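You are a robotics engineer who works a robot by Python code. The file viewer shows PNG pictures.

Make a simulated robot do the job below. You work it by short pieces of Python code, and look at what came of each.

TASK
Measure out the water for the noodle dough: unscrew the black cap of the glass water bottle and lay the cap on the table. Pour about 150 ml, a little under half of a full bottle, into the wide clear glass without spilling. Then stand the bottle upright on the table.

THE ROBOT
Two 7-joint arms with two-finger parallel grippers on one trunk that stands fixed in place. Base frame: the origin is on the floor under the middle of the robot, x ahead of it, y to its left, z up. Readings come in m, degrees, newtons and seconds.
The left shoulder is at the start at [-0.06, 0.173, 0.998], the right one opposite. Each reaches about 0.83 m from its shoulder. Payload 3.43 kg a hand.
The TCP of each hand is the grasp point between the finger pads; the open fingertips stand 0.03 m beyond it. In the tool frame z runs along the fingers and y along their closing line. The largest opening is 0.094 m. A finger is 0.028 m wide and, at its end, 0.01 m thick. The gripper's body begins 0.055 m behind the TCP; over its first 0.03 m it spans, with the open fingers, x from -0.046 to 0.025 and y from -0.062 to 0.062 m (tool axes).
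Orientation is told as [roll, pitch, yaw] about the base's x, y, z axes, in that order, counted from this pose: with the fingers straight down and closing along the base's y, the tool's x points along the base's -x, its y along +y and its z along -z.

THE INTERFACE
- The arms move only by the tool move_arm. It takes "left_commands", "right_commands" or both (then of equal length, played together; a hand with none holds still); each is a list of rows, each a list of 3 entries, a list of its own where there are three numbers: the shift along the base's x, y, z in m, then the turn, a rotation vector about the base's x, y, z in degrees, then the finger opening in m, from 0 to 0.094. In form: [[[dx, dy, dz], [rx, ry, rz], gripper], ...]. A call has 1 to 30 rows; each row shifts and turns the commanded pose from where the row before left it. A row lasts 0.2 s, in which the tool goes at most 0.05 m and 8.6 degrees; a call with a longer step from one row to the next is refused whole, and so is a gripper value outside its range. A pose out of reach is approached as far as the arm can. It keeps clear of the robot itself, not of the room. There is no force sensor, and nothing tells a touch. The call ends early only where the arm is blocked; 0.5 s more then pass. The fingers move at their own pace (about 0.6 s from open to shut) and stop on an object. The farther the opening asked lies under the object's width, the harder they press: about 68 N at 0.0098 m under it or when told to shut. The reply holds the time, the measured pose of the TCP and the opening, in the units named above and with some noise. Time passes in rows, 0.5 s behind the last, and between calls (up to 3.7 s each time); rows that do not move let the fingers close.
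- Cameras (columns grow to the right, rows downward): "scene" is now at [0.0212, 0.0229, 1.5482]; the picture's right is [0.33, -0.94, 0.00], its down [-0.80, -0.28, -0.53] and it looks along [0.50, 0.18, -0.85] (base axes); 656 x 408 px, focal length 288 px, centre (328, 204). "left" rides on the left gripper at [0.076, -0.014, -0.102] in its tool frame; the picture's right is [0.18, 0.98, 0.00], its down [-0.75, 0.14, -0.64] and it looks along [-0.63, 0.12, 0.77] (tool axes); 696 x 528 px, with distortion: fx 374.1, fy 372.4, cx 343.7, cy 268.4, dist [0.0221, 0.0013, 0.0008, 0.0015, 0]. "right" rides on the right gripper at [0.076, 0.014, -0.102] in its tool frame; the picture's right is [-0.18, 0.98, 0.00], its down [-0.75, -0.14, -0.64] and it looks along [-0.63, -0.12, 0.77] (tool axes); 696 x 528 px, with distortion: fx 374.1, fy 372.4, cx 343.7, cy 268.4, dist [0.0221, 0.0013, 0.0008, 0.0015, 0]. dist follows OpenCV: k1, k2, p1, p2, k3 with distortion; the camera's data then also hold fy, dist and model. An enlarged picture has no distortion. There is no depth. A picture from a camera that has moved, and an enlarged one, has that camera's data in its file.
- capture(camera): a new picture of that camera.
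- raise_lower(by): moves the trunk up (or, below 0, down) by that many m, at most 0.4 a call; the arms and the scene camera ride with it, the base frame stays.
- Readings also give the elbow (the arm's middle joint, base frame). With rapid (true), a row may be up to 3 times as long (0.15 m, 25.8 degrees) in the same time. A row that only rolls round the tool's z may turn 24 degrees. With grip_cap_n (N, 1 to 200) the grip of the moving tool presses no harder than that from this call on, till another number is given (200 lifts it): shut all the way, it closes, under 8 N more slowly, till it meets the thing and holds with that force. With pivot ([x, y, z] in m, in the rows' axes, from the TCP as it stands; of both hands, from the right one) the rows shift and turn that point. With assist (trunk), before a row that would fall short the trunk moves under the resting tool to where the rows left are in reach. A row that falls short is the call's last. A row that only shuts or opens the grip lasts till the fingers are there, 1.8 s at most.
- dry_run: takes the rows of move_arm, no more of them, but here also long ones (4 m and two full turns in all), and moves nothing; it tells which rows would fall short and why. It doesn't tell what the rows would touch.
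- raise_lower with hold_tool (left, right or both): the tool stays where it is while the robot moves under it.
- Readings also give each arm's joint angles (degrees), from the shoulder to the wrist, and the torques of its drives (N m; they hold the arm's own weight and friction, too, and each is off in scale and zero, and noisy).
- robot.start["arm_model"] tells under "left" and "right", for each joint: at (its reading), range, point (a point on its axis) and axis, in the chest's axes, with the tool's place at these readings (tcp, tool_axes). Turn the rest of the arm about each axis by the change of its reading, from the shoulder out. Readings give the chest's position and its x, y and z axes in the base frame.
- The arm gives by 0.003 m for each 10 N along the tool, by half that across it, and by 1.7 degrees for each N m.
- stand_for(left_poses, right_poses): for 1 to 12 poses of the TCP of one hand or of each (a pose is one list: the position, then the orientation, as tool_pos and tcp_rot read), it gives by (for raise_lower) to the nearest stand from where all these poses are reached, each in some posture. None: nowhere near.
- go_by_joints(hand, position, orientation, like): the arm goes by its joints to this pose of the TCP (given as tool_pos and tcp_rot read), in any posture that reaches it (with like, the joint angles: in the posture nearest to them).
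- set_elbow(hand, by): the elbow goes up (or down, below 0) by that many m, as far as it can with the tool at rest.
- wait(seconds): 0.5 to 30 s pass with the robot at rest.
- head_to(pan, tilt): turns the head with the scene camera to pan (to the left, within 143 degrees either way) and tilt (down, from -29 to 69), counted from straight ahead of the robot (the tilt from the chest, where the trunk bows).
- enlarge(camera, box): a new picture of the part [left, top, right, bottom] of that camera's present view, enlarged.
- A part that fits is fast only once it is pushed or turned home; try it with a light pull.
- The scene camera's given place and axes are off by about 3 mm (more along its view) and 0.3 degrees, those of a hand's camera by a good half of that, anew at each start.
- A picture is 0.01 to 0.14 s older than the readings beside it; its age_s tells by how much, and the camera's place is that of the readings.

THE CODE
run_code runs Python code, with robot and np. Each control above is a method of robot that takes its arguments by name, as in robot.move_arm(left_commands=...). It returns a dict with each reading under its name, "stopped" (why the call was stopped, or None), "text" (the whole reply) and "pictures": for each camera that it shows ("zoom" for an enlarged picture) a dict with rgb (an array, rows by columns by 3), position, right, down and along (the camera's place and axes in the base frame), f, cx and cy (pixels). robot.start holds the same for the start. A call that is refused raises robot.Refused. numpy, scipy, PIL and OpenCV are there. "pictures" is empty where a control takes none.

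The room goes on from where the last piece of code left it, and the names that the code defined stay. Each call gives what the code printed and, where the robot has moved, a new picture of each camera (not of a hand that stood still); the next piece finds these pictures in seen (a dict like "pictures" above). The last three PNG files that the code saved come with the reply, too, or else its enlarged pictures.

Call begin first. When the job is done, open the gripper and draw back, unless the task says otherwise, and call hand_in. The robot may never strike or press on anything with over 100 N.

Request:
begin()

```text
The code runs in /workdir/runs/start0.
t: 0.0
left_tool_pos: [0.2869, 0.0806, 1.1704]
left_tcp_rot: [0.0, 0.0, -0.1]
left_grip_width: 0.0939
left_joint angles: [-37.7, 6.8, 1.6, 80.0, -21.3, 98.7, 35.6]
left_joint torques: [-3.43, -7.22, 2.17, -6.03, 0.01, -0.02, 0.01]
left_elbow: [0.0441, 0.2396, 1.2967]
right_tool_pos: [0.1875, -0.4527, 1.126]
right_tcp_rot: [-0.1, 0.0, -0.1]
right_grip_width: 0.0939
right_joint angles: [20.1, -13.5, -10.8, 87.0, -14.9, 88.3, -34.4]
right_joint torques: [-0.2, -7.2, 2.12, -5.52, -0.01, -0.06, -0.07]
right_elbow: [-0.055, -0.2756, 1.306]
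trunk travel left (down, up): [-0.275, 0.06]
chest position: [-0.0886, -0.0015, 1.0029]
chest axes: [[0.9891, 0.0004, -0.1472], [-0.0004, 1.0, 0.0], [0.1472, 0.0001, 0.9891]]
head pan, tilt: [19.3, 57.8]
at 0 s; pictures: scene, right, left
```

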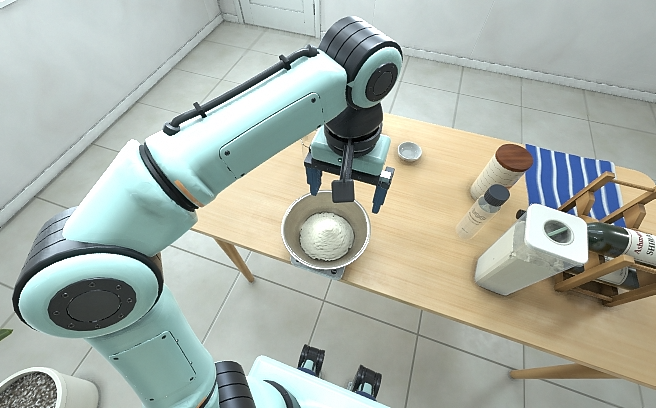

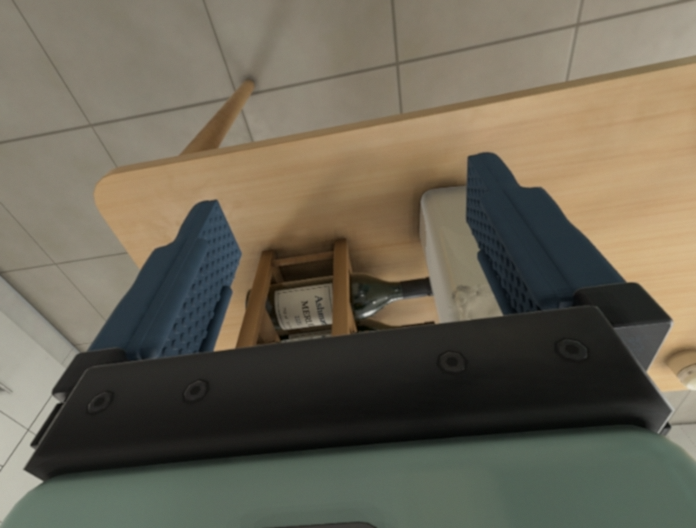

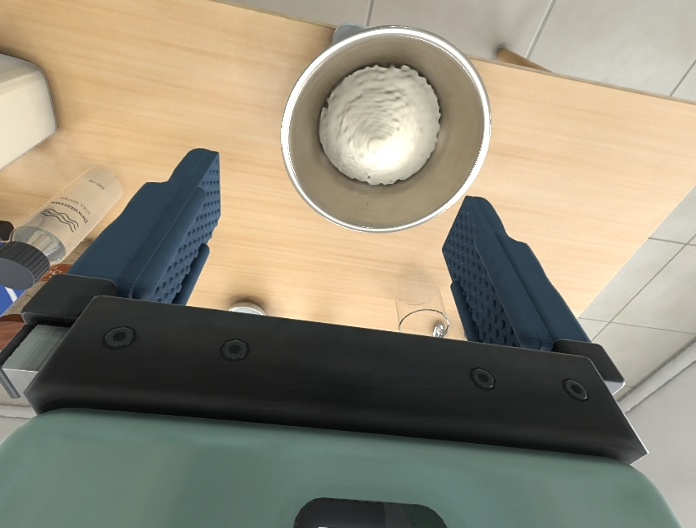

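```python
import json
for k,v in robot.start.items():
    if k not in('pictures','text'): print(k, v)
for c,p in robot.start['pictures'].items():
    print(c,{k:v for k,v in p.items() if k!='rgb'})
r=robot.enlarge(camera='scene',box=[420,120,620,320])
print(r['text'])
print({k:v for k,v in r['pictures']['zoom'].items() if k!='rgb'}, r['pictures']['zoom']['rgb'].shape)
```

```text
stopped None
t 0.0
left_tool_pos [0.2869, 0.0806, 1.1704]
left_tcp_rot [0.0, 0.0, -0.1]
left_grip_width 0.0939
left_joint angles [-37.7, 6.8, 1.6, 80.0, -21.3, 98.7, 35.6]
left_joint torques [-3.43, -7.22, 2.17, -6.03, 0.01, -0.02, 0.01]
left_elbow [0.0441, 0.2396, 1.2967]
right_tool_pos [0.1875, -0.4527, 1.126]
right_tcp_rot [-0.1, 0.0, -0.1]
right_grip_width 0.0939
right_joint angles [20.1, -13.5, -10.8, 87.0, -14.9, 88.3, -34.4]
right_joint torques [-0.2, -7.2, 2.12, -5.52, -0.01, -0.06, -0.07]
right_elbow [-0.055, -0.2756, 1.306]
trunk travel left (down, up) [-0.275, 0.06]
chest position [-0.0886, -0.0015, 1.0029]
chest axes [[0.9891, 0.0004, -0.1472], [-0.0004, 1.0, 0.0], [0.1472, 0.0001, 0.9891]]
head pan, tilt [19.3, 57.8]
arm_model {'left': {'at': [-37.71, 6.84, 1.57, 80.0, -21.29, 98.71, 35.57], 'range': [[-129.0, 129.0], [-84.0, 118.0], [-147.0, 147.0], [2.0, 147.0], [-164.0, 164.0], [-115.0, 115.0], [-172.0, 172.0]], 'point': [[0.03, 0.1192, -0.1485], [0.03, 0.1734, 0.0], [0.0391, 0.1998, 0.0926], [0.0877, 0.2387, 0.3124], [0.1598, 0.1974, 0.3708], [0.3163, 0.0811, 0.4251], [0.3266, 0.0811, 0.3559]], 'axis': [[0.0, 0.3429, 0.9394], [0.6117, 0.7432, -0.2713], [-0.0943, -0.272, -0.9577], [0.633, 0.7261, -0.2685], [-0.7731, 0.5747, -0.2684], [0.575, 0.8136, 0.0857], [-0.1474, 0.0, 0.9891]], 'slides': [False, False, False, False, False, False, False], 'tcp': [0.3465, 0.0811, 0.2224], 'tool_axes':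 [[-0.9891, -0.0004, -0.1474], [-0.0004, 1.0, -0.0001], [0.1474, 0.0, -0.9891]]}, 'right': {'at': [20.12, -13.46, -10.77, 86.96, -14.91, 88.28, -34.4], 'range': [[-129.0, 129.0], [-84.0, 118.0], [-147.0, 147.0], [2.0, 147.0], [-164.0, 164.0], [-115.0, 115.0], [-172.0, 172.0]], 'point': [[0.03, -0.1192, -0.1485], [0.03, -0.1734, 0.0], [0.0089, -0.1984, 0.091], [-0.0109, -0.2763, 0.3049], [0.0579, -0.3382, 0.3469], [0.2238, -0.4525, 0.3655], [0.2341, -0.4525, 0.2962]], 'axis': [[0.0, 0.3429, -0.9394], [0.3439, 0.8821, 0.322], [-0.2186, -0.2583, 0.941], [0.5085, 0.7929, 0.3357], [0.8201, -0.5648, 0.0918], [0.5589, 0.825, 0.0831], [0.1472, 0.0, -0.9891]], 'slides': [False, False, False, False, False, False, False], 'tcp': [0.254, -0.4525, 0.1627], 'tool_axes': [[-0.9891, 0.0001, -0.1472], [0.0001, 1.0, 0.0], [0.1472, 0.0, -0.9891]]}}
scene {'position': array([0.0212, 0.0229, 1.5482]), 'right': array([ 0.3314, -0.9435,  0.    ]), 'down': array([-0.7982, -0.2804, -0.5332]), 'along': array([ 0.5031,  0.1767, -0.846 ]), 'f': 288.4, 'cx': 328.0, 'cy': 204.0, 'age_s': 0.123}
right {'position': array([ 0.1093, -0.4376,  1.2282]), 'right': array([0.1842, 0.9829, 0.    ]), 'down': array([ 0.7528, -0.1411,  0.643 ]), 'along': array([ 0.632 , -0.1184, -0.7659]), 'f': 374.1, 'cx': 343.7, 'cy': 268.4, 'fy': 372.4, 'dist': array([0.0221, 0.0013, 0.0008, 0.0015, 0.    ]), 'model': 'radial', 'age_s': 0.114}
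left {'position': array([0.2092, 0.0682, 1.2733]), 'right': array([-0.1845,  0.9829, -0.0014]), 'down': array([0.7534, 0.1423, 0.6419]), 'along': array([ 0.6311,  0.1174, -0.7667]), 'f': 374.1, 'cx': 343.7, 'cy': 268.4, 'fy': 372.4, 'dist': array([0.0221, 0.0013, 0.0008, 0.0015, 0.    ]), 'model': 'radial', 'age_s': 0.121}
2.04 times; it has an f, cx and cy of its own
{'position': array([0.0212, 0.0229, 1.5482]), 'right': array([ 0.3314, -0.9435,  0.    ]), 'down': array([-0.7982, -0.2804, -0.5332]), 'along': array([ 0.5031,  0.1767, -0.846 ]), 'f': 588.3, 'cx': -13.1, 'cy': 171.4, 'age_s': 0.123} (408, 656, 3)
at 0 s; pictures: 002_zoom.png
```

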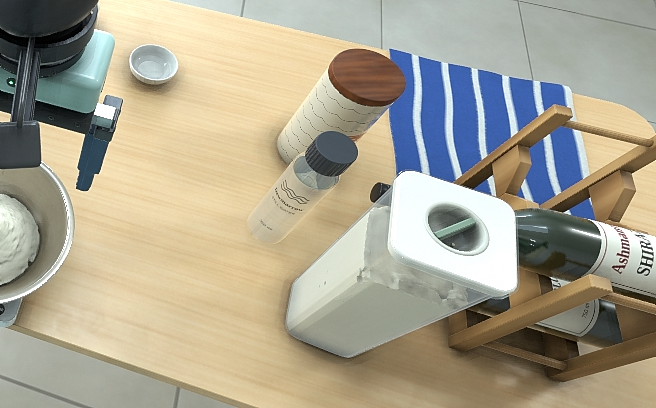

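```python
from scipy.spatial.transform import Rotation as R
import cv2
from PIL import Image
R0=np.array([[-1,0,0],[0,1,0],[0,0,-1.]])
def rot2mat(rpy): return R.from_euler('xyz',rpy,degrees=True).as_matrix()@R0
def mat2rot(M): return R.from_matrix(M@R0.T).as_euler('xyz',degrees=True)
state=dict(robot.start)
def upd(r):
    for k,v in r.items():
        if k not in('pictures','text'): state[k]=v
    if r.get('stopped'): print('STOPPED',r['stopped'])
    return r
def ray(p,u,v):
    if 'dist' in p and p['dist'] is not None:
        K=np.array([[p['f'],0,p['cx']],[0,p.get('fy',p['f']),p['cy']],[0,0,1]])
        x,y=cv2.undistortPoints(np.array([[[u,v]]],float),K,np.array(p['dist'],float))[0,0]
    else:
        x=(u-p['cx'])/p['f']; y=(v-p['cy'])/p.get('fy',p['f'])
    d=np.array(p['along'])+x*np.array(p['right'])+y*np.array(p['down'])
    return np.array(p['position']),d/np.linalg.norm(d)
def onz(p,u,v,z):
    o,d=ray(p,u,v); return o+d*(z-o[2])/d[2]
def proj(p,X):
    X=np.atleast_2d(X)-np.array(p['position'])
    c=np.stack([X@np.array(p['right']),X@np.array(p['down']),X@np.array(p['along'])],1)
    K=np.array([[p['f'],0,p['cx']],[0,p.get('fy',p['f']),p['cy']],[0,0,1]])
    dist=np.array(p['dist'],float) if 'dist' in p else np.zeros(5)
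    return cv2.projectPoints(c,np.zeros(3),np.zeros(3),K,dist)[0][:,0]
def tri(obs):
    A=np.zeros((3,3));b=np.zeros(3)
    rs=[ray(*o) for o in obs]
    for o,d in rs:
        M=np.eye(3)-np.outer(d,d);A+=M;b+=M@o
    X=np.linalg.solve(A,b)
    return X,[round(float(np.linalg.norm(np.cross(X-o,d))),4) for o,d in rs]
def pose(h): return np.array(state[h+'_tool_pos']),rot2mat(state[h+'_tcp_rot'])
def show():
    for h in('left','right'):
        print(h,state[h+'_tool_pos'],state[h+'_tcp_rot'],state[h+'_grip_width'],state[h+'_joint angles'],'elbow',state[h+'_elbow'])
    print('t',state['t'],'chest',state['chest position'],state['trunk travel left (down, up)'])
grip={'left':0.094,'right':0.094}
def rows_to(h,pos=None,M=None,g=None,step=0.04,astep=7,n=None):
    p0,M0=pose(h)
    dp=np.zeros(3) if pos is None else np.array(pos)-p0
    rv=np.zeros(3) if M is None else R.from_matrix(M@M0.T).as_rotvec(degrees=True)
    if n is None: n=int(max(1,np.ceil(np.linalg.norm(dp)/step),np.ceil(np.linalg.norm(rv)/astep)))
    if g is None: g=grip[h]
    return [[(dp/n).tolist(),(rv/n).tolist(),g] for _ in range(n)]
def run(h,rows,**kw):
    for i in range(0,len(rows),30):
        r=upd(robot.move_arm(**{h+'_commands':rows[i:i+30]},**kw))
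        grip[h]=rows[min(i+29,len(rows)-1)][2]
        if r.get('stopped'): break
    return r
def goto(h,pos=None,M=None,g=None,step=0.04,astep=7,n=None,**kw):
    return run(h,rows_to(h,pos,M,g,step,astep,n),**kw)
P={}
P['s0']=robot.start['pictures']['scene'];P['l0']=robot.start['pictures']['left'];P['r0']=robot.start['pictures']['right']
r=goto('left',[0.2,0.45,1.15]);print(r['text'])
r=upd(robot.head_to(pan=0,tilt=55));print(r['text'])
```

```text
t: 2.5
left_tool_pos: [0.2013, 0.4499, 1.1522]
left_tcp_rot: [-0.2, -0.1, 0.0]
left_grip_width: 0.0939
left_joint angles: [-20.8, -14.8, -36.1, 79.5, -25.4, 97.3, -23.8]
left_joint torques: [-0.21, -1.42, 3.0, -5.5, -0.07, -0.1, -0.01]
left_elbow: [-0.0593, 0.3188, 1.2878]
right_tool_pos: [0.1875, -0.4526, 1.1261]
right_tcp_rot: [-0.1, 0.0, -0.1]
right_grip_width: 0.0939
right_joint angles: [20.1, -13.4, -10.8, 86.9, -14.9, 88.3, -34.4]
right_joint torques: [-0.25, -7.3, 2.33, -5.44, -0.13, -0.06, -0.02]
right_elbow: [-0.055, -0.2756, 1.306]
left joints allow a turn about the tool's z of: [170.0, -200.0]
trunk travel left (down, up): [-0.275, 0.06]
chest position: [-0.0886, -0.0014, 1.0028]
chest axes: [[0.9891, 0.0, -0.1473], [0.0, 1.0, -0.0001], [0.1473, 0.0001, 0.9891]]
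head pan, tilt: [19.3, 57.8]
t: 3.7
left_tool_pos: [0.1997, 0.4489, 1.1508]
left_tcp_rot: [0.0, 0.0, 0.0]
left_grip_width: 0.0939
left_joint angles: [-20.7, -14.9, -35.9, 79.7, -25.6, 97.2, -23.4]
left_joint torques: [-0.75, -1.6, 2.96, -5.72, 0.01, 0.01, -0.01]
left_elbow: [-0.0593, 0.3188, 1.2878]
right_tool_pos: [0.1875, -0.4527, 1.126]
right_tcp_rot: [-0.1, 0.0, -0.1]
right_grip_width: 0.0939
right_joint angles: [20.1, -13.4, -10.7, 86.9, -14.9, 88.3, -34.4]
right_joint torques: [-0.22, -7.21, 2.32, -5.56, -0.06, -0.07, -0.03]
right_elbow: [-0.055, -0.2756, 1.306]
trunk travel left (down, up): [-0.275, 0.06]
chest position: [-0.0886, -0.0015, 1.0028]
chest axes: [[0.9891, 0.0, -0.1472], [0.0, 1.0, 0.0], [0.1472, 0.0, 0.9891]]
head pan, tilt: [0.1, 55.1]
at 4 s; pictures: scene, left
```

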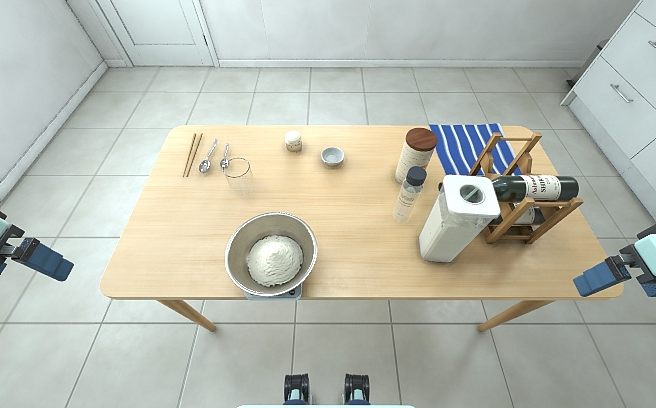

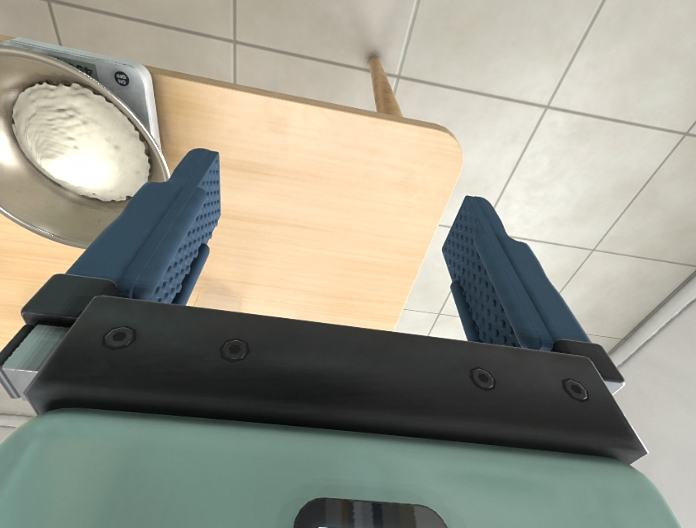

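```python
P['s1']=seen['scene'];P['l1']=seen['left']
print({k:v for k,v in P['s1'].items() if k!='rgb'})
def zoom(cam,box,name=None):
    r=robot.enlarge(camera=cam,box=box); z=r['pictures']['zoom']
    if name: P[name]=z
    return z
zoom('scene',[360,155,460,235],'zb1')
zoom('scene',[190,140,290,205],'zg1')
zoom('scene',[180,100,500,300],'za1')
```

```text
{'position': array([2.8000e-02, 1.0000e-04, 1.5515e+00]), 'right': array([ 0.0014, -1.    ,  0.    ]), 'down': array([-0.8197, -0.0011, -0.5728]), 'along': array([ 5.728e-01,  8.000e-04, -8.197e-01]), 'f': 288.4, 'cx': 328.0, 'cy': 204.0, 'age_s': 0.108}
at 4 s; pictures: 006_zoom.png, 007_zoom.png, 008_zoom.png
```

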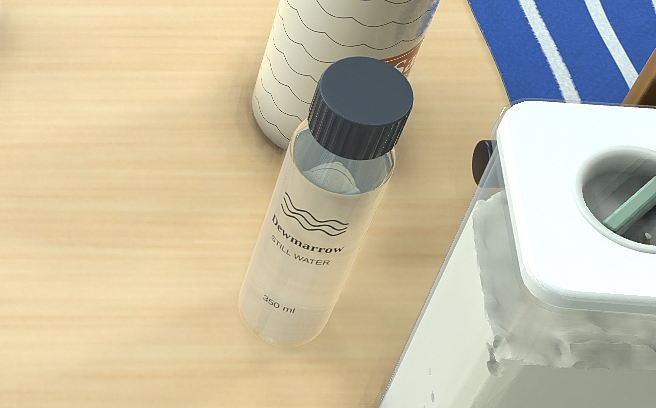

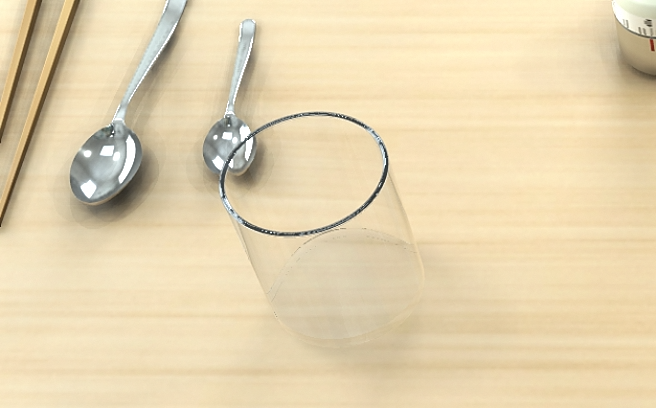

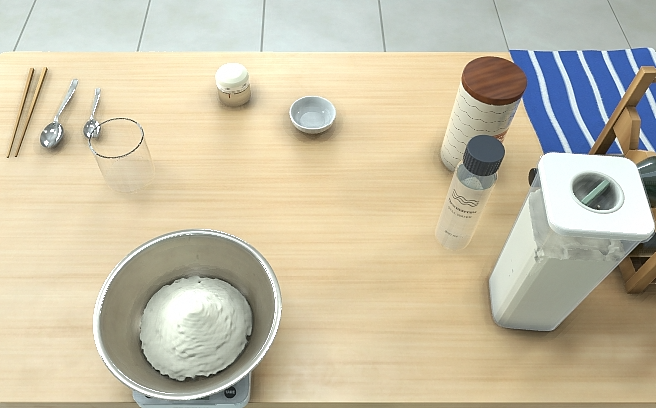

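```python
for nm,(u,v) in [('s1',(400,298)),('s1',(150,297.5)),('l1',(300,99)),('l0',(600,84)),('r0',(400,117))]:
    print(nm,[onz(P[nm],u,v,z).round(3).tolist() for z in(0.70,0.75,0.80)])
print(tri([(P['zb1'],366,92),(P['s0'],499,192)]))
print('dough',tri([(P['s1'],273,257),(P['l0'],381,140)]))
for z in (0.72,0.75,0.78):
    print(z,'bottle base',onz(P['zb1'],285,310,z),'glass base',onz(P['zg1'],345,290,z))
Image.fromarray(P['l0']['rgb']).crop((0,130,200,330)).resize((800,800),Image.LANCZOS).save('a.png')
Image.fromarray(P['l0']['rgb']).crop((360,240,480,360)).resize((720,720),Image.LANCZOS).save('b.png')
```

```text
s1 [[0.287, -0.211, 0.7], [0.272, -0.198, 0.75], [0.256, -0.186, 0.8]]
s1 [[0.287, 0.523, 0.7], [0.272, 0.492, 0.75], [0.257, 0.462, 0.8]]
l1 [[0.287, 0.404, 0.7], [0.273, 0.407, 0.75], [0.258, 0.41, 0.8]]
l0 [[0.283, 0.444, 0.7], [0.277, 0.412, 0.75], [0.27, 0.379, 0.8]]
r0 [[0.292, -0.393, 0.7], [0.275, -0.398, 0.75], [0.257, -0.402, 0.8]]
(array([ 0.52605872, -0.23279504,  0.98052661]), [0.0001, 0.0001])
dough (array([0.39243415, 0.15979977, 0.75646295]), [0.0051, 0.0051])
0.72 bottle base [ 0.56023048 -0.25075966  0.72      ] glass base [0.68841539 0.31458429 0.72      ]
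0.75 bottle base [ 0.54102794 -0.2417088   0.75      ] glass base [0.66458801 0.3032379  0.75      ]
0.78 bottle base [ 0.5218254  -0.23265794  0.78      ] glass base [0.64076064 0.2918915  0.78      ]
at 4 s; pictures: a.png, b.png
```

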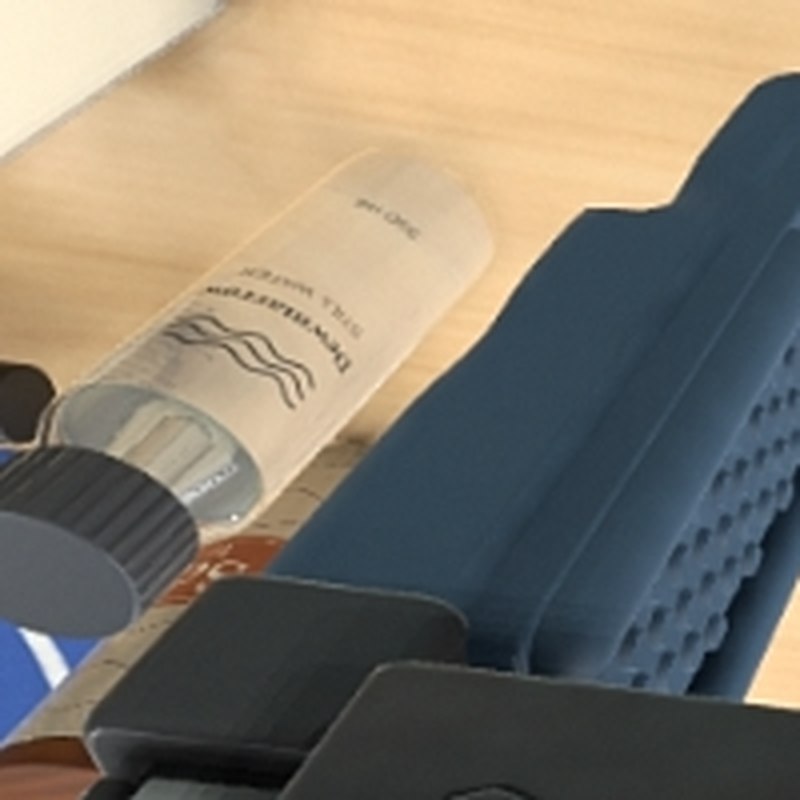

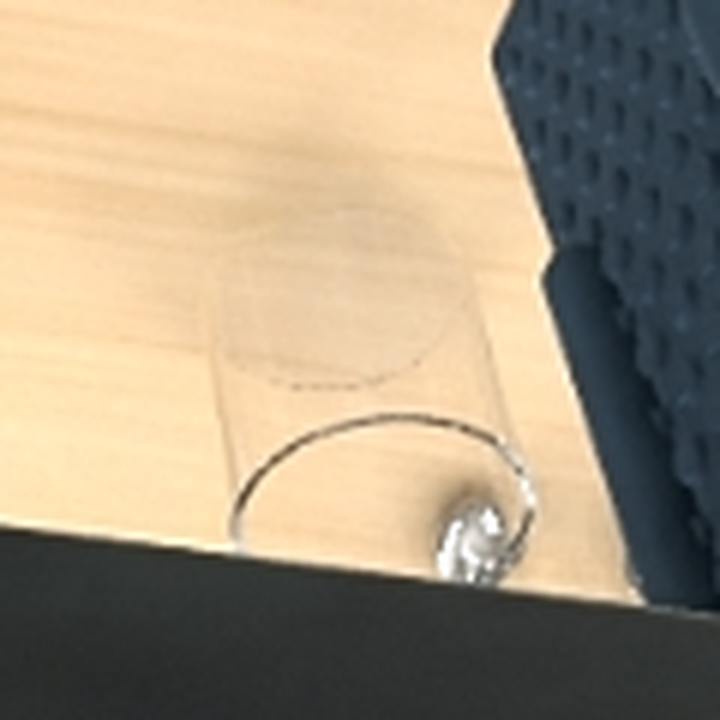

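```python
AM=robot.start['arm_model']
def fk(h,q,chest=None):
    m=AM[h]
    cp=np.array(state['chest position']) if chest is None else chest[0]
    CA=np.array(state['chest axes']).T if chest is None else chest[1]
    Rm=np.eye(3);t=np.zeros(3);pts=[]
    for i in range(7):
        a=np.array(m['axis'][i]);a=a/np.linalg.norm(a);p=np.array(m['point'][i])
        pts.append(Rm@p+t)
        Ri=R.from_rotvec(a*np.radians(q[i]-m['at'][i])).as_matrix()
        t=t+Rm@(p-Ri@p);Rm=Rm@Ri
    tcp=Rm@np.array(m['tcp'])+t
    M=Rm@np.array(m['tool_axes']).T
    return cp+CA@tcp, R.from_matrix(CA@M).as_matrix(), np.array([cp+CA@p for p in pts])
for h in('left','right'):
    p,M,pts=fk(h,state[h+'_joint angles']);print(p.round(4),mat2rot(M).round(2),state[h+'_tool_pos']);print(pts.round(3))
r=goto('left',[0.42,0.25,1.12],rot2mat([0,-15,0]));P['l2']=r['pictures']['left'];show()
```

```text
[0.2004 0.4481 1.152 ] [-0.04  0.02  0.12] [0.1997, 0.4489, 1.1508]
[[-0.081  0.118  0.852]
 [-0.059  0.172  0.998]
 [-0.069  0.212  1.086]
 [-0.06   0.318  1.288]
 [ 0.016  0.368  1.332]
 [ 0.2    0.448  1.357]
 [ 0.2    0.448  1.287]]
[ 0.1872 -0.4537  1.1264] [ 0.01 -0.01  0.08] [0.1875, -0.4527, 1.126]
[[-0.081 -0.121  0.852]
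 [-0.059 -0.175  0.998]
 [-0.066 -0.2    1.091]
 [-0.054 -0.278  1.306]
 [ 0.02  -0.34   1.337]
 [ 0.187 -0.454  1.331]
 [ 0.187 -0.454  1.261]]
Traceback (most recent call last):
  File "code5", line 18, in <module>
    r=goto('left',[0.42,0.25,1.12],rot2mat([0,-15,0]));P['l2']=r['pictures']['left'];show()
                                                               ~~~~~~~~~~~~~^^^^^^^^
KeyError: 'left'
at 6 s; pictures: scene, left
```

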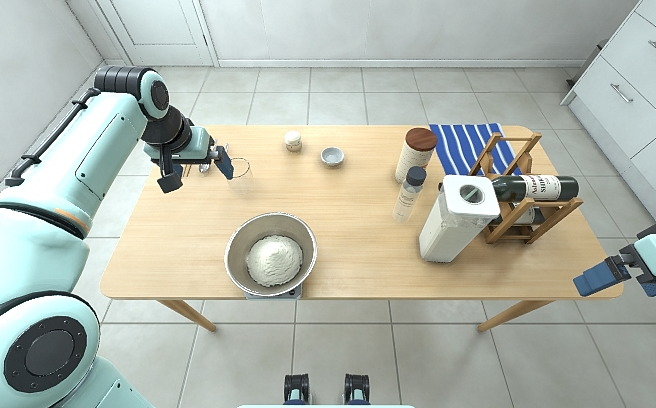

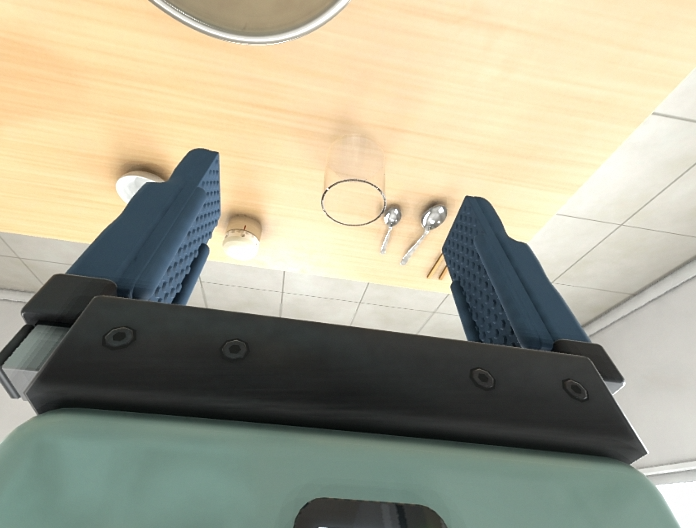

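```python
def cap(cam,name=None):
    r=robot.capture(camera=cam); upd(r); p=r['pictures'][cam]
    if name:P[name]=p
    return p
P['l2']=seen['left']
zoom('left',[280,115,440,245],'zg2')
print({k:v for k,v in P['zg2'].items() if k!='rgb'})
goto('left',[0.40,-0.02,1.10],rot2mat([0,-10,-60]));show()
robot.wait(seconds=0.5)
cap('left','l3')
print(proj(P['l3'],[[0.535,-0.238,0.75],[0.535,-0.238,0.96]]))
```

```text
{'position': array([0.3196, 0.2376, 1.1998]), 'right': array([-0.1765,  0.9832, -0.0474]), 'down': array([0.5622, 0.1403, 0.815 ]), 'along': array([ 0.8079,  0.1172, -0.5775]), 'f': 1504.8, 'cx': 282.8, 'cy': 618.0, 'age_s': 0.128}
left [0.3982, -0.017, 1.1017] [-0.3, -10.1, -59.9] 0.0939 [-39.9, 27.5, -8.0, 65.6, -12.7, 81.9, -28.6] elbow [0.1195, 0.1627, 1.265]
right [0.1873, -0.4525, 1.1261] [-0.1, 0.0, -0.1] 0.0939 [20.1, -13.4, -10.8, 87.0, -14.9, 88.3, -34.4] elbow [-0.055, -0.2756, 1.306]
t 8.2 chest [-0.0887, -0.0013, 1.0029] [-0.275, 0.06]
[[323.0428296  194.68266594]
 [309.73722056 313.79069731]]
at 9 s; pictures: scene, left, 011_zoom.png
```

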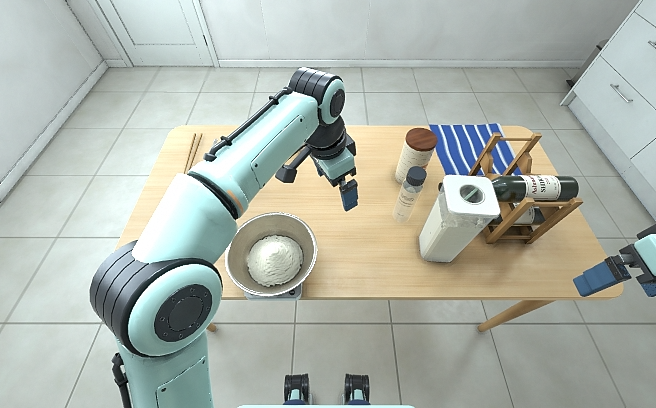

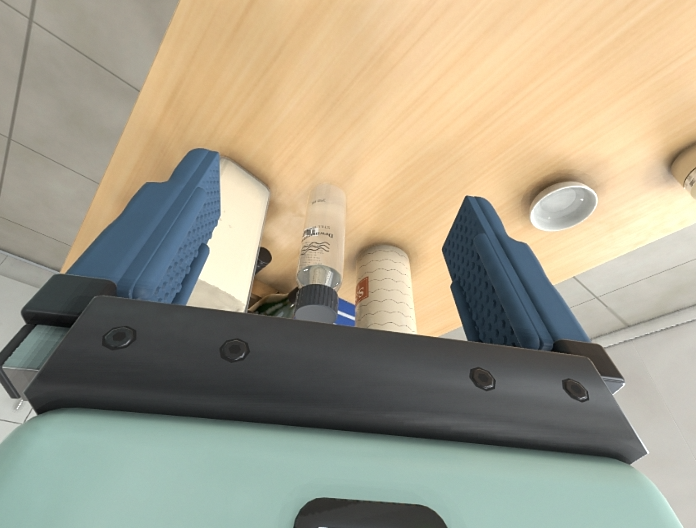

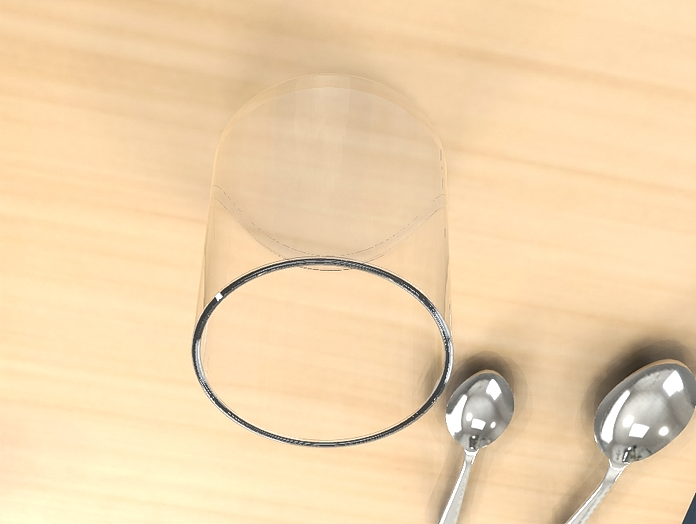

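```python
from scipy.optimize import least_squares
def fitcirc(obs,x0,fixz=None):
    def res(x):
        z=x[2] if fixz is None else fixz
        out=[]
        for p,pts in obs:
            for u,v in pts:
                X=onz(p,u,v,z); out.append(np.hypot(X[0]-x[0],X[1]-x[1])-x[3])
        return out
    s=least_squares(res,x0); return s.x.round(4),np.round(np.abs(s.fun).max(),4)
print('glass rim',fitcirc([(P['zg2'],[(196,352),(322,261),(449,355),(322,443),(219,297)]),(P['zg1'],[(222,192),(385,163),(320,114),(290,234)])],[.66,.3,.85,.04]))
print('bowl rim',fitcirc([(P['l0'],[(282,135),(492,122),(395,26),(378,232)]),(P['za1'],[(94,325),(283,302),(195,229),(180,400)])],[.37,.17,.88,.11]))
print('spoon',tri([(P['zg2'],440,524),(P['zg1'],245,40)]))
print('small bowl',tri([(P['l3'],563,207),(P['za1'],313,114)]))
z=zoom('left',[240,165,400,335],'zb3')
```

```text
glass rim (array([0.6494, 0.2934, 0.8642, 0.0399]), np.float64(0.0014))
bowl rim (array([0.3776, 0.1526, 0.8272, 0.1256]), np.float64(0.0026))
spoon (array([0.82700732, 0.38118497, 0.77972963]), [0.0051, 0.0051])
small bowl (array([ 0.80453465, -0.01683931,  0.75806468]), [0.0008, 0.0008])
at 9 s; pictures: 016_zoom.png
```

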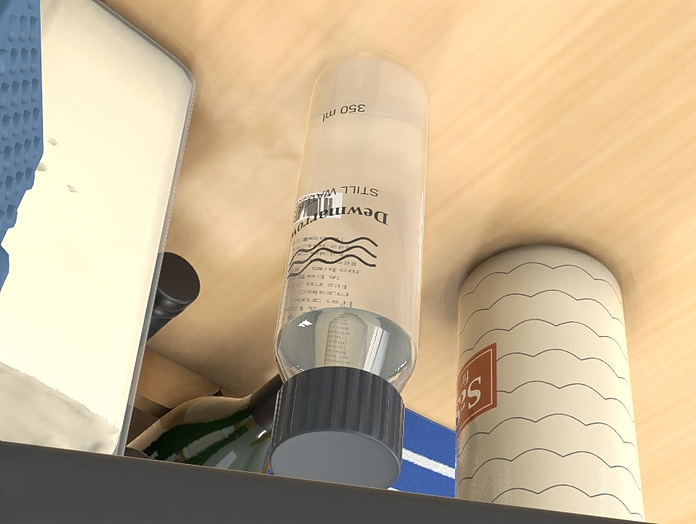

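```python
print('cap top',fitcirc([(P['zb3'],[(272,463),(336,431),(400,469)]),(P['zb1'],[(320,85),(413,100),(366,57),(366,125)])],[.535,-.238,.96,.022]))
print('bowl rim',fitcirc([(P['l0'],[(282,135),(492,122),(395,26),(378,232)]),(P['za1'],[(94,325),(283,302),(195,229),(180,400)]),(P['l2'],[(255,44),(150,0),(348,3)]),(P['l1'],[(168,178),(80,247),(0,44)])],[.37,.17,.88,.11]))
print('350 text 3',tri([(P['zb3'],361,107),(P['zb1'],265,298)]))
print('D',tri([(P['zb3'],382,215),(P['zb1'],275,221)]))
for z in (0.74,0.75,0.76):
    print(z,'bottle base',fitcirc([(P['zb3'],[(372,52),(320,75),(425,90)])],[.535,-.238,.75,.027],z),fitcirc([(P['zb1'],[(238,305),(280,346),(322,330)])],[.535,-.238,.75,.027],z))
    print(z,'can base',fitcirc([(P['zb3'],[(458,290),(545,244),(624,300)])],[.66,-.27,.75,.04],z),fitcirc([(P['za1'],[(441,155),(446,168),(452,172)])],[.66,-.27,.75,.04],z))
    print('box corner',onz(P['zb3'],195,85,z),onz(P['za1'],490,285,z),onz(P['za1'],494,325,z),onz(P['za1'],552,333,z))
for z in (0.95,1.0,1.05):
    print(z,'can top',onz(P['za1'],494,78,z),'box top',[onz(P['za1'],u,v,z).round(3).tolist() for u,v in [(541,156),(640,156),(556,238),(656,238)]])
```

```text
cap top (array([ 0.5479, -0.2431,  0.9563,  0.0243]), np.float64(0.0006))
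bowl rim (array([0.3712, 0.149 , 0.8436, 0.1218]), np.float64(0.0038))
350 text 3 (array([ 0.52592473, -0.21931318,  0.78671992]), [0.0004, 0.0004])
D (array([ 0.53881865, -0.21449009,  0.84999884]), [0.0004, 0.0004])
0.74 bottle base (array([ 0.5468, -0.2435,  0.75  ,  0.0275]), np.float64(0.0)) (array([ 0.548 , -0.2428,  0.75  ,  0.0285]), np.float64(0.0))
0.74 can base (array([ 0.7172, -0.2952,  0.75  ,  0.0495]), np.float64(0.0)) (array([ 0.7113, -0.2807,  0.75  ,  0.035 ]), np.float64(0.0))
box corner [ 0.47771095 -0.29572954  0.74      ] [ 0.4579132  -0.28815988  0.74      ] [ 0.39125202 -0.28208334  0.74      ] [ 0.37870239 -0.36510672  0.74      ]
0.75 bottle base (array([ 0.5422, -0.2367,  0.75  ,  0.0269]), np.float64(0.0)) (array([ 0.5416, -0.2398,  0.75  ,  0.0282]), np.float64(0.0))
0.75 can base (array([ 0.7088, -0.2873,  0.75  ,  0.0484]), np.float64(0.0)) (array([ 0.7029, -0.2773,  0.75  ,  0.0346]), np.float64(0.0))
box corner [ 0.47465861 -0.28783708  0.75      ] [ 0.45261544 -0.28460769  0.75      ] [ 0.38677572 -0.27860603  0.75      ] [ 0.37438073 -0.36060633  0.75      ]
0.76 bottle base (array([ 0.5376, -0.23  ,  0.75  ,  0.0263]), np.float64(0.0)) (array([ 0.5352, -0.2368,  0.75  ,  0.0278]), np.float64(0.0))
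0.76 can base (array([ 0.7004, -0.2795,  0.75  ,  0.0472]), np.float64(0.0)) (array([ 0.6945, -0.2738,  0.75  ,  0.0341]), np.float64(0.0))
box corner [ 0.47160628 -0.27994461  0.76      ] [ 0.44731768 -0.28105551  0.76      ] [ 0.38229941 -0.27512873  0.76      ] [ 0.37005908 -0.35610594  0.76      ]
0.95 can top [ 0.69165761 -0.28165927  0.95      ] box top [[0.54, -0.317, 0.95], [0.541, -0.449, 0.95], [0.411, -0.305, 0.95], [0.411, -0.426, 0.95]]
1.0 can top [ 0.63649072 -0.25823788  1.        ] box top [[0.498, -0.29, 1.0], [0.498, -0.412, 1.0], [0.379, -0.28, 1.0], [0.379, -0.391, 1.0]]
1.05 can top [ 0.58132384 -0.2348165   1.05      ] box top [[0.455, -0.264, 1.05], [0.455, -0.374, 1.05], [0.347, -0.254, 1.05], [0.347, -0.355, 1.05]]
at 9 s; pictures: none, as the robot has not moved
```

```python
def side(psi,roll=0,pitch=0,up=True):
    M=np.array([[0,0,1],[0,-1,0],[1,0,0.]]) if up else np.array([[0,0,1],[0,1,0],[-1,0,0.]])
    return R.from_euler('xyz',[roll,pitch,psi],degrees=True).as_matrix()@M
def ik(h,pos,M,q0,w=1e-4,chest=None):
    rg=np.array(AM[h]['range']);q0=np.clip(q0,rg[:,0]+1.1,rg[:,1]-1.1)
    def res(q):
        p,Mq,_=fk(h,q,chest)
        return np.r_[(p-pos),0.2*R.from_matrix(Mq@M.T).as_rotvec(),w*np.radians(q-q0)]
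    s=least_squares(res,q0,bounds=(rg[:,0]+1,rg[:,1]-1),max_nfev=60)
    return s.x,np.linalg.norm(s.fun[:6])
rng=np.random.default_rng(0)
def iks(h,pos,M,n=14,chest=None):
    rg=np.array(AM[h]['range']);out=[]
    for i in range(n):
        q,e=ik(h,np.array(pos),M,rng.uniform(rg[:,0]*0.7,rg[:,1]*0.7),chest=chest)
        if e<1e-3:
            pts=fk(h,q,chest)[2];out.append((q,pts[3]))
    out.sort(key=lambda a:a[1][2])
    for q,el in out: print('  ',q.round(0),el.round(3))
    return out
import time;t0=time.time()
for nm,pos,M in [('G',[0.5475,-0.243,0.84],side(-45)),('pour0',[0.62,0.40,0.87],side(10)),('pour1',[0.62,0.40,0.90],side(10,82))]:
    print(nm);iks('left',pos,M)
print(time.time()-t0)
```

```text
G
   [  9. 113.  92.  66. -17. -14.  68.] [0.22  0.139 0.836]
   [  9. 110.  87.  66. -25. -15.  80.] [0.226 0.144 0.847]
   [ -0.  88.  49.  66. -41. -30. 137.] [0.26  0.142 0.949]
   [ -1.  88.  48.  66. -41. -31. 138.] [0.26  0.141 0.952]
   [ -7.  82.  34.  66. -38. -37. 151.] [0.261 0.122 0.986]
   [-10.  80.  28.  66. 143.  39. -24.] [0.26  0.113 0.998]
   [ -43.   82.  -35.   66.  -13.  -55. -159.] [ 0.2   -0.018  1.045]
   [ -35.   78.  -18.   66.  -20.  -52. -171.] [0.222 0.018 1.049]
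   [ -36.   78.  -20.   66.  -20.  -52. -170.] [0.22  0.015 1.049]
pour0
   [ -13.   98. -103.   77. -163.   54.   76.] [0.254 0.121 0.932]
   [ 58.  79.  77.  77. 152.  31. -67.] [0.132 0.426 0.934]
   [ 56.  73.  68.  77. -29. -35. 125.] [0.141 0.425 0.965]
   [ 56.  72.  68.  77. 151.  35. -55.] [0.141 0.425 0.966]
   [ 52.  66.  56.  77. 151.  38. -44.] [0.153 0.418 0.998]
   [ 49.  62.  49.  77. -28. -41. 143.] [0.161 0.41  1.017]
   [ 45.  59.  41.  77. -27. -43. 150.] [0.17  0.399 1.034]
   [ 42.  57.  35.  77. 154.  45. -26.] [0.176 0.39  1.045]
   [ 40.  56.  30.  77. -26. -46. 158.] [0.181 0.383 1.053]
   [  -9.   68.  -60.   77.   -1.  -58. -143.] [0.259 0.192 1.057]
   [ 32.  53.  16.  77. -23. -49. 167.] [0.196 0.358 1.071]
   [ 27.  52.   7.  77. 159.  51.  -8.] [0.205 0.342 1.079]
   [  10.   54.  -20.   77.  -14.  -55. -171.] [0.23  0.287 1.09 ]
pour1
   [ 58.  96. 105.  79.  -7. -26. -19.] [0.124 0.402 0.86 ]
   [ -12.  104. -117.   79. -163.   52.    9.] [0.247 0.119 0.905]
   [ 59.  77.  80.  79. -21. -31.  24.] [0.13  0.431 0.946]
   [ 52.  61.  56.  79. -25. -38.  54.] [0.151 0.418 1.024]
   [  49.   58.   48.   79.  155.   40. -119.] [0.158 0.409 1.042]
   [ 43.  54.  37.  79. -24. -43.  70.] [0.169 0.393 1.064]
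   [  41.   53.   34.   79.  156.   44. -108.] [0.173 0.388 1.07 ]
   [ 37.  51.  26.  79. -23. -45.  78.] [0.18  0.374 1.082]
   [ 36.  50.  25.  79. -23. -46.  79.] [0.182 0.372 1.084]
   [ -9.  61. -54.  79.  -6. -57. 131.] [0.25  0.206 1.091]
   [ 30.  49.  14.  79. -21. -48.  86.] [0.191 0.354 1.096]
   [ 19.  48.  -4.  79. 162.  51. -83.] [0.208 0.32  1.109]
   [  1.  53. -34.  79. -12. -55. 116.] [0.234 0.255 1.11 ]
   [ 16.  48.  -9.  79. -17. -51. 100.] [0.212 0.309 1.111]
4.174227714538574
at 9 s; pictures: none, as the robot has not moved
```

```python
PITCH=10
def lp(psi,tilt=0):  # yaw psi, bottle tilt about horizontal heading axis
    return R.from_euler('z',psi,degrees=True).as_matrix()@R.from_euler('x',tilt,degrees=True).as_matrix()@side(0,0,PITCH)
for nm,pos,M in [('pre',[0.47,-0.05,1.02],lp(-35)),('G',[0.5475,-0.243,0.84],lp(-40)),('U',[0.48,-0.12,0.84],lp(-25)),('mid',[0.58,0.2,1.02],lp(0)),('pour0',[0.63,0.40,0.87],lp(10)),('pour1',[0.63,0.40,0.90],lp(10,82))]:
    print(nm);iks('left',pos,M,n=16)
```

```text
pre
   [ 35.  70.  89. 117.  27. -47.  69.] [0.214 0.348 1.01 ]
   [  32.   50.   73.  117. -163.   39.  -81.] [0.195 0.338 1.113]
   [  32.   50.   73.  117. -163.   39.  -81.] [0.195 0.338 1.113]
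   [  32.   50.   73.  117. -163.   39.  -81.] [0.195 0.338 1.113]
   [ 102.  -81.   84.  117.  -26.  -73. -106.] [ 0.065 -0.095  1.135]
   [ 102.  -79.   85.  117.  -27.  -72. -108.] [ 0.065 -0.088  1.147]
   [ 28.  43.  65. 117.  11. -37. 112.] [0.185 0.324 1.149]
   [ 27.  42.  63. 117.  10. -37. 114.] [0.183 0.321 1.154]
   [ 20.  35.  52. 117.   3. -36. 129.] [0.171 0.298 1.19 ]
   [ 14.  31.  44. 117.  -1. -36. 137.] [0.164 0.284 1.206]
   [ 11.  30.  39. 117.  -4. -36. 142.] [0.16  0.275 1.214]
   [ 103.  -58.  100.  117.  -30.  -61. -129.] [ 0.073 -0.018  1.225]
   [-31.  25. -12. 117. 161.  40.  -5.] [0.128 0.192 1.262]
   [-35.  25. -16. 117. 160.  41.  -2.] [0.126 0.184 1.265]
   [-56.  31. -42. 117. 154.  45.  14.] [0.109 0.13  1.273]
G
   [  1.  88.  58.  70.  -7. -30. 101.] [0.261 0.145 0.95 ]
   [  1.  88.  57.  70.  -8. -30. 102.] [0.261 0.145 0.952]
   [ -5.  81.  43.  70. -11. -31. 121.] [0.263 0.131 0.991]
   [ -7.  80.  39.  70. -12. -32. 125.] [0.262 0.126 1.001]
   [ -7.  80.  39.  70. -12. -32. 126.] [0.262 0.125 1.001]
   [ 127.  -83.  133.   70.   -8.  -43. -148.] [ 0.168 -0.05   1.063]
   [ 127.  -83.  133.   70.   -8.  -43. -149.] [ 0.168 -0.05   1.063]
   [ -48.   79.  -36.   70.  -10.  -42. -159.] [ 0.186 -0.027  1.074]
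U
   [  1.  65.  32. 106.  -3. -64. 129.] [0.258 0.198 1.061]
   [ -73.   90.  -66.  106.   10.  -56. -133.] [ 0.08  -0.113  1.067]
   [ -4.  62.  26. 106.  -1. -64. 135.] [0.255 0.18  1.081]
   [ 111.  -83.  121.  106.   10.  -58. -143.] [ 0.102 -0.092  1.096]
   [ 111.  -82.  122.  106.   10.  -58. -144.] [ 0.103 -0.091  1.097]
   [ -66.   78.  -54.  106.    9.  -59. -150.] [ 0.117 -0.076  1.111]
   [ -61.   73.  -47.  106.    9.  -60. -159.] [ 0.137 -0.051  1.129]
   [ -58.   70.  -43.  106.    8.  -60. -164.] [ 0.149 -0.036  1.136]
   [ -55.   68.  -39.  106.    8.  -61. -168.] [ 0.158 -0.022  1.141]
mid
   [ 50.  70.  95. 103.  22. -55.  69.] [0.167 0.405 0.999]
   [128. -80.  77. 103. -22. -54. -96.] [ 0.181 -0.02   1.102]
   [126. -71.  85. 103. 158.  50.  72.] [ 1.740e-01 -1.000e-03  1.143e+00]
   [  39.   36.   56.  103. -163.   41.  -63.] [0.148 0.357 1.166]
   [  39.   36.   56.  103. -163.   41.  -63.] [0.148 0.357 1.166]
   [  39.   36.   56.  103. -163.   41.  -63.] [0.148 0.357 1.166]
   [ 26.  29.  37. 103.  13. -39. 133.] [0.146 0.322 1.201]
   [ 26.  29.  36. 103.  12. -39. 134.] [0.146 0.32  1.202]
   [ -53.   54.  -80.  103.  -19.  -44. -131.] [0.162 0.056 1.205]
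   [-51.  48. -73. 103. 163.  41.  39.] [0.158 0.085 1.223]
   [-51.  48. -73. 103. 163.  41.  39.] [0.158 0.085 1.223]
   [ -4.  25.  -2. 103.   4. -36. 158.] [0.145 0.258 1.235]
   [ -41.   35.  -53.  103.  -10.  -38. -165.] [0.151 0.154 1.245]
   [ -37.   32.  -47.  103.   -8.  -37. -171.] [0.149 0.172 1.247]
   [ -37.   32.  -47.  103.   -8.  -37. -171.] [0.149 0.172 1.247]
   [ -37.   32.  -47.  103.   -8.  -37. -171.] [0.149 0.172 1.247]
pour0
   [-123.  -83.  -91.   75.    5.  -28.   73.] [0.137 0.418 0.92 ]
   [ 53.  67.  66.  75.  -6. -28. 110.] [0.151 0.42  0.995]
   [ 47.  59.  49.  75. -12. -30. 132.] [0.165 0.403 1.038]
   [ 35.  51.  25.  75. -17. -34. 156.] [0.187 0.368 1.079]
   [ 33.  51.  22.  75. 163.  34. -21.] [0.19  0.362 1.083]
   [ 33.  51.  21.  75. -17. -34. 160.] [0.19  0.361 1.084]
   [ 28.  50.  12.  75. -18. -35. 167.] [0.198 0.346 1.093]
   [  -0.   54.  -37.   75.  -16.  -43. -156.] [0.238 0.249 1.103]
   [ 16.  49.  -8.  75. 162.  39.   3.] [0.215 0.308 1.105]
   [  6.  52. -26.  75. 163.  41.  15.] [0.229 0.273 1.107]
   [  11.   50.  -17.   75.  -18.  -40. -171.] [0.222 0.291 1.107]
   [  8.  51. -22.  75. 162.  40.  12.] [0.226 0.282 1.107]
pour1
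   [ 53.  75.  76.  77. -13. -44.  21.] [0.155 0.413 0.96 ]
   [ 50.  67.  63.  77. -11. -46.  34.] [0.164 0.408 1.   ]
   [ 47.  63.  56.  77. -10. -46.  41.] [0.169 0.401 1.019]
   [ 44.  59.  48.  77.  -8. -47.  47.] [0.176 0.392 1.038]
   [ 35.  53.  30.  77.  -5. -49.  62.] [0.192 0.364 1.073]
   [ 34.  53.  29.  77.  -5. -49.  62.] [0.192 0.363 1.074]
   [ 26.  50.  15.  77.  -3. -49.  72.] [0.204 0.337 1.092]
   [ 15.  49.  -3.  77.   0. -49.  84.] [0.217 0.303 1.107]
   [  2.  52. -26.  77.   4. -49.  99.] [0.234 0.254 1.111]
   [  2.  52. -26.  77.   4. -49.  99.] [0.234 0.254 1.111]
at 9 s; pictures: none, as the robot has not moved
```

```python
pos=np.array([0.47,0.03,1.08]);M=lp(-30)
q1,e=ik('left',pos,M,np.array([20,35,52,117,3,-36,129.]));print(q1.round(),e)
q0=np.array(state['left_joint angles'])
for s in np.linspace(0,1,7):
    p,Mq,pts=fk('left',q0+(q1-q0)*s);print(p.round(3),Mq[:,2].round(2),pts[3].round(2))
r=upd(robot.go_by_joints(hand='left',position=pos.tolist(),orientation=mat2rot(M).tolist(),like=q1.tolist()));print(r['text'])
```

```text
[ 36.  20.  61. 119.   1. -26. 139.] 5.455924416663055e-08
[ 0.4   -0.018  1.102] [ 0.09 -0.15 -0.98] [0.12 0.16 1.27]
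[ 0.429 -0.031  1.063] [ 0.17 -0.34 -0.92] [0.14 0.19 1.26]
[ 0.45  -0.04   1.041] [ 0.28 -0.5  -0.82] [0.14 0.22 1.25]
[ 0.465 -0.039  1.037] [ 0.42 -0.61 -0.68] [0.14 0.25 1.24]
[ 0.475 -0.027  1.045] [ 0.57 -0.64 -0.51] [0.13 0.28 1.24]
[ 0.477 -0.004  1.061] [ 0.72 -0.6  -0.34] [0.12 0.3  1.24]
[0.47 0.03 1.08] [ 0.85 -0.49 -0.17] [0.1  0.32 1.24]
t: 12.4
left_tool_pos: [0.4705, 0.0301, 1.0804]
left_tcp_rot: [0.9, 79.8, 150.9]
left_grip_width: 0.0939
left_joint angles: [36.9, 21.0, 62.9, 119.1, 3.1, -26.4, 136.6]
left_joint torques: [-4.39, -10.67, 4.95, -5.58, -0.31, -0.92, -0.02]
left_elbow: [0.101, 0.3237, 1.2354]
right_tool_pos: [0.1874, -0.4527, 1.126]
right_tcp_rot: [-0.1, 0.0, -0.1]
right_grip_width: 0.0939
right_joint angles: [20.1, -13.5, -10.8, 87.0, -14.9, 88.2, -34.4]
right_joint torques: [-0.35, -7.34, 2.22, -5.36, -0.05, -0.03, -0.06]
right_elbow: [-0.0548, -0.2768, 1.3054]
trunk travel left (down, up): [-0.275, 0.06]
chest position: [-0.0885, -0.0014, 1.0032]
chest axes: [[0.9891, 0.0, -0.1469], [0.0, 1.0, -0.0001], [0.1469, 0.0001, 0.9891]]
head pan, tilt: [0.1, 55.1]
at 12 s; pictures: scene, left
```

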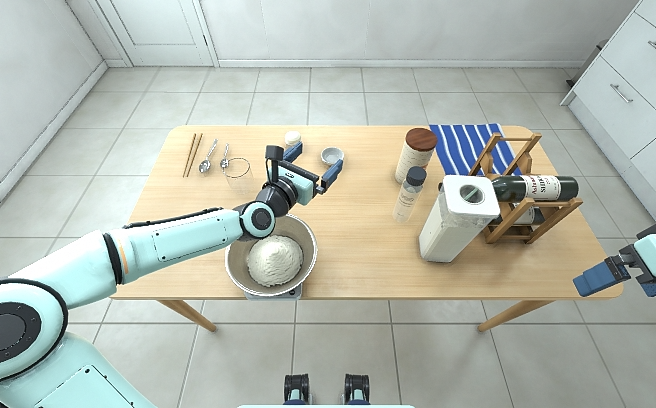

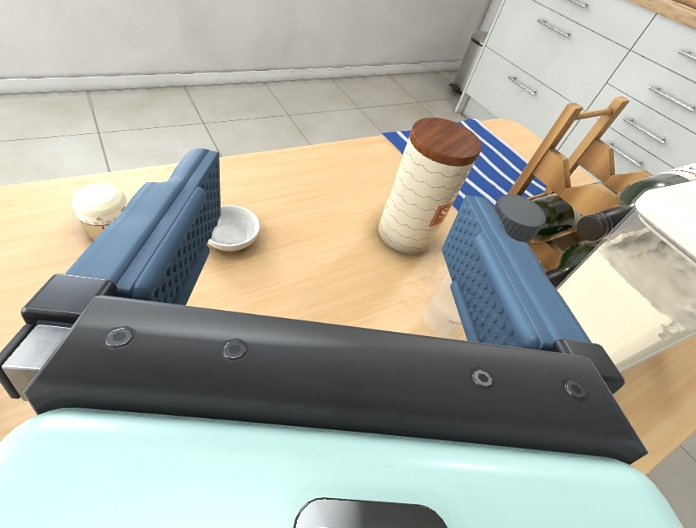

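```python
B=np.array([0.5475,-0.243]);PSI=-42;d=np.array([np.cos(np.radians(PSI)),np.sin(np.radians(PSI))])
rows=rows_to('left',[*(B-0.135*d),0.945],lp(PSI),step=0.03)
print(robot.dry_run(left_commands=rows)['text'])
run('left',rows);upd(robot.wait(seconds=0.5));show()
p=cap('left','l4');print(proj(p,[[*B,0.74],[*B,0.956]]))
zoom('left',[200,10,500,310],'zb4')
```

```text
every row is in reach
left [0.4471, -0.1505, 0.9425] [0.4, 80.1, 138.2] 0.0939 [8.5, 53.8, 47.6, 112.4, -1.6, -43.4, 121.1] elbow [0.2356, 0.2491, 1.1091]
right [0.1874, -0.4527, 1.126] [-0.1, 0.0, -0.1] 0.0939 [20.1, -13.4, -10.8, 87.0, -14.9, 88.3, -34.4] elbow [-0.0554, -0.2762, 1.3043]
t 15.0 chest [-0.0886, -0.0015, 1.0029] [-0.275, 0.06]
[[312.91925754 287.26195709]
 [360.30878983  55.92837486]]
at 15 s; pictures: scene, left, 023_zoom.png
```

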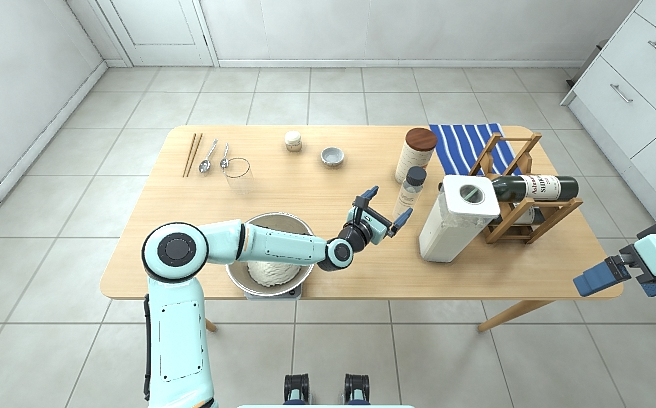

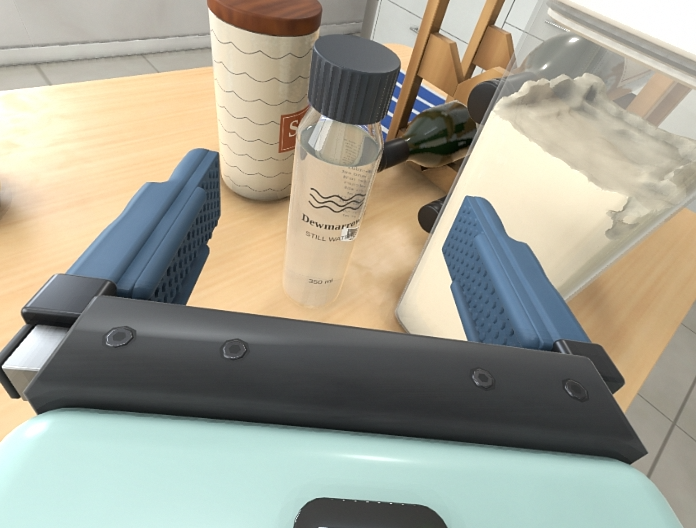

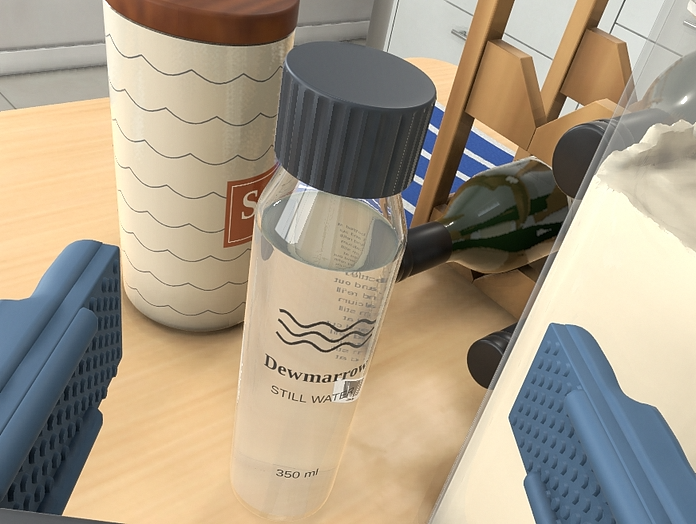

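```python
print('cap top',fitcirc([(P['zb3'],[(272,463),(336,431),(400,469)]),(P['zb1'],[(320,85),(413,100),(366,57),(366,125)]),(P['zb4'],[(286,63),(436,90),(360,42),(355,106)])],[.535,-.238,.96,.022]))
z=zoom('left',[270,25,420,185],'zb4b')
def fitz(p,pts,c):
    def res(x): return [np.hypot(*(onz(p,u,v,x[0])[:2]-c))-x[1] for u,v in pts]
    s=least_squares(res,[0.9,0.025]);return s.x.round(4),np.abs(s.fun).max().round(4)
print('cap bottom',fitz(P['zb4'],[(276,155),(340,196),(413,183)],B))
print('water',fitz(P['zb4'],[(262,222),(330,270),(401,243)],B))
```

```text
cap top (array([ 0.5471, -0.2416,  0.958 ,  0.0246]), np.float64(0.0016))
cap bottom (array([0.9288, 0.0245]), np.float64(0.0012))
water (array([0.9019, 0.0265]), np.float64(0.0012))
at 15 s; pictures: 025_zoom.png
```

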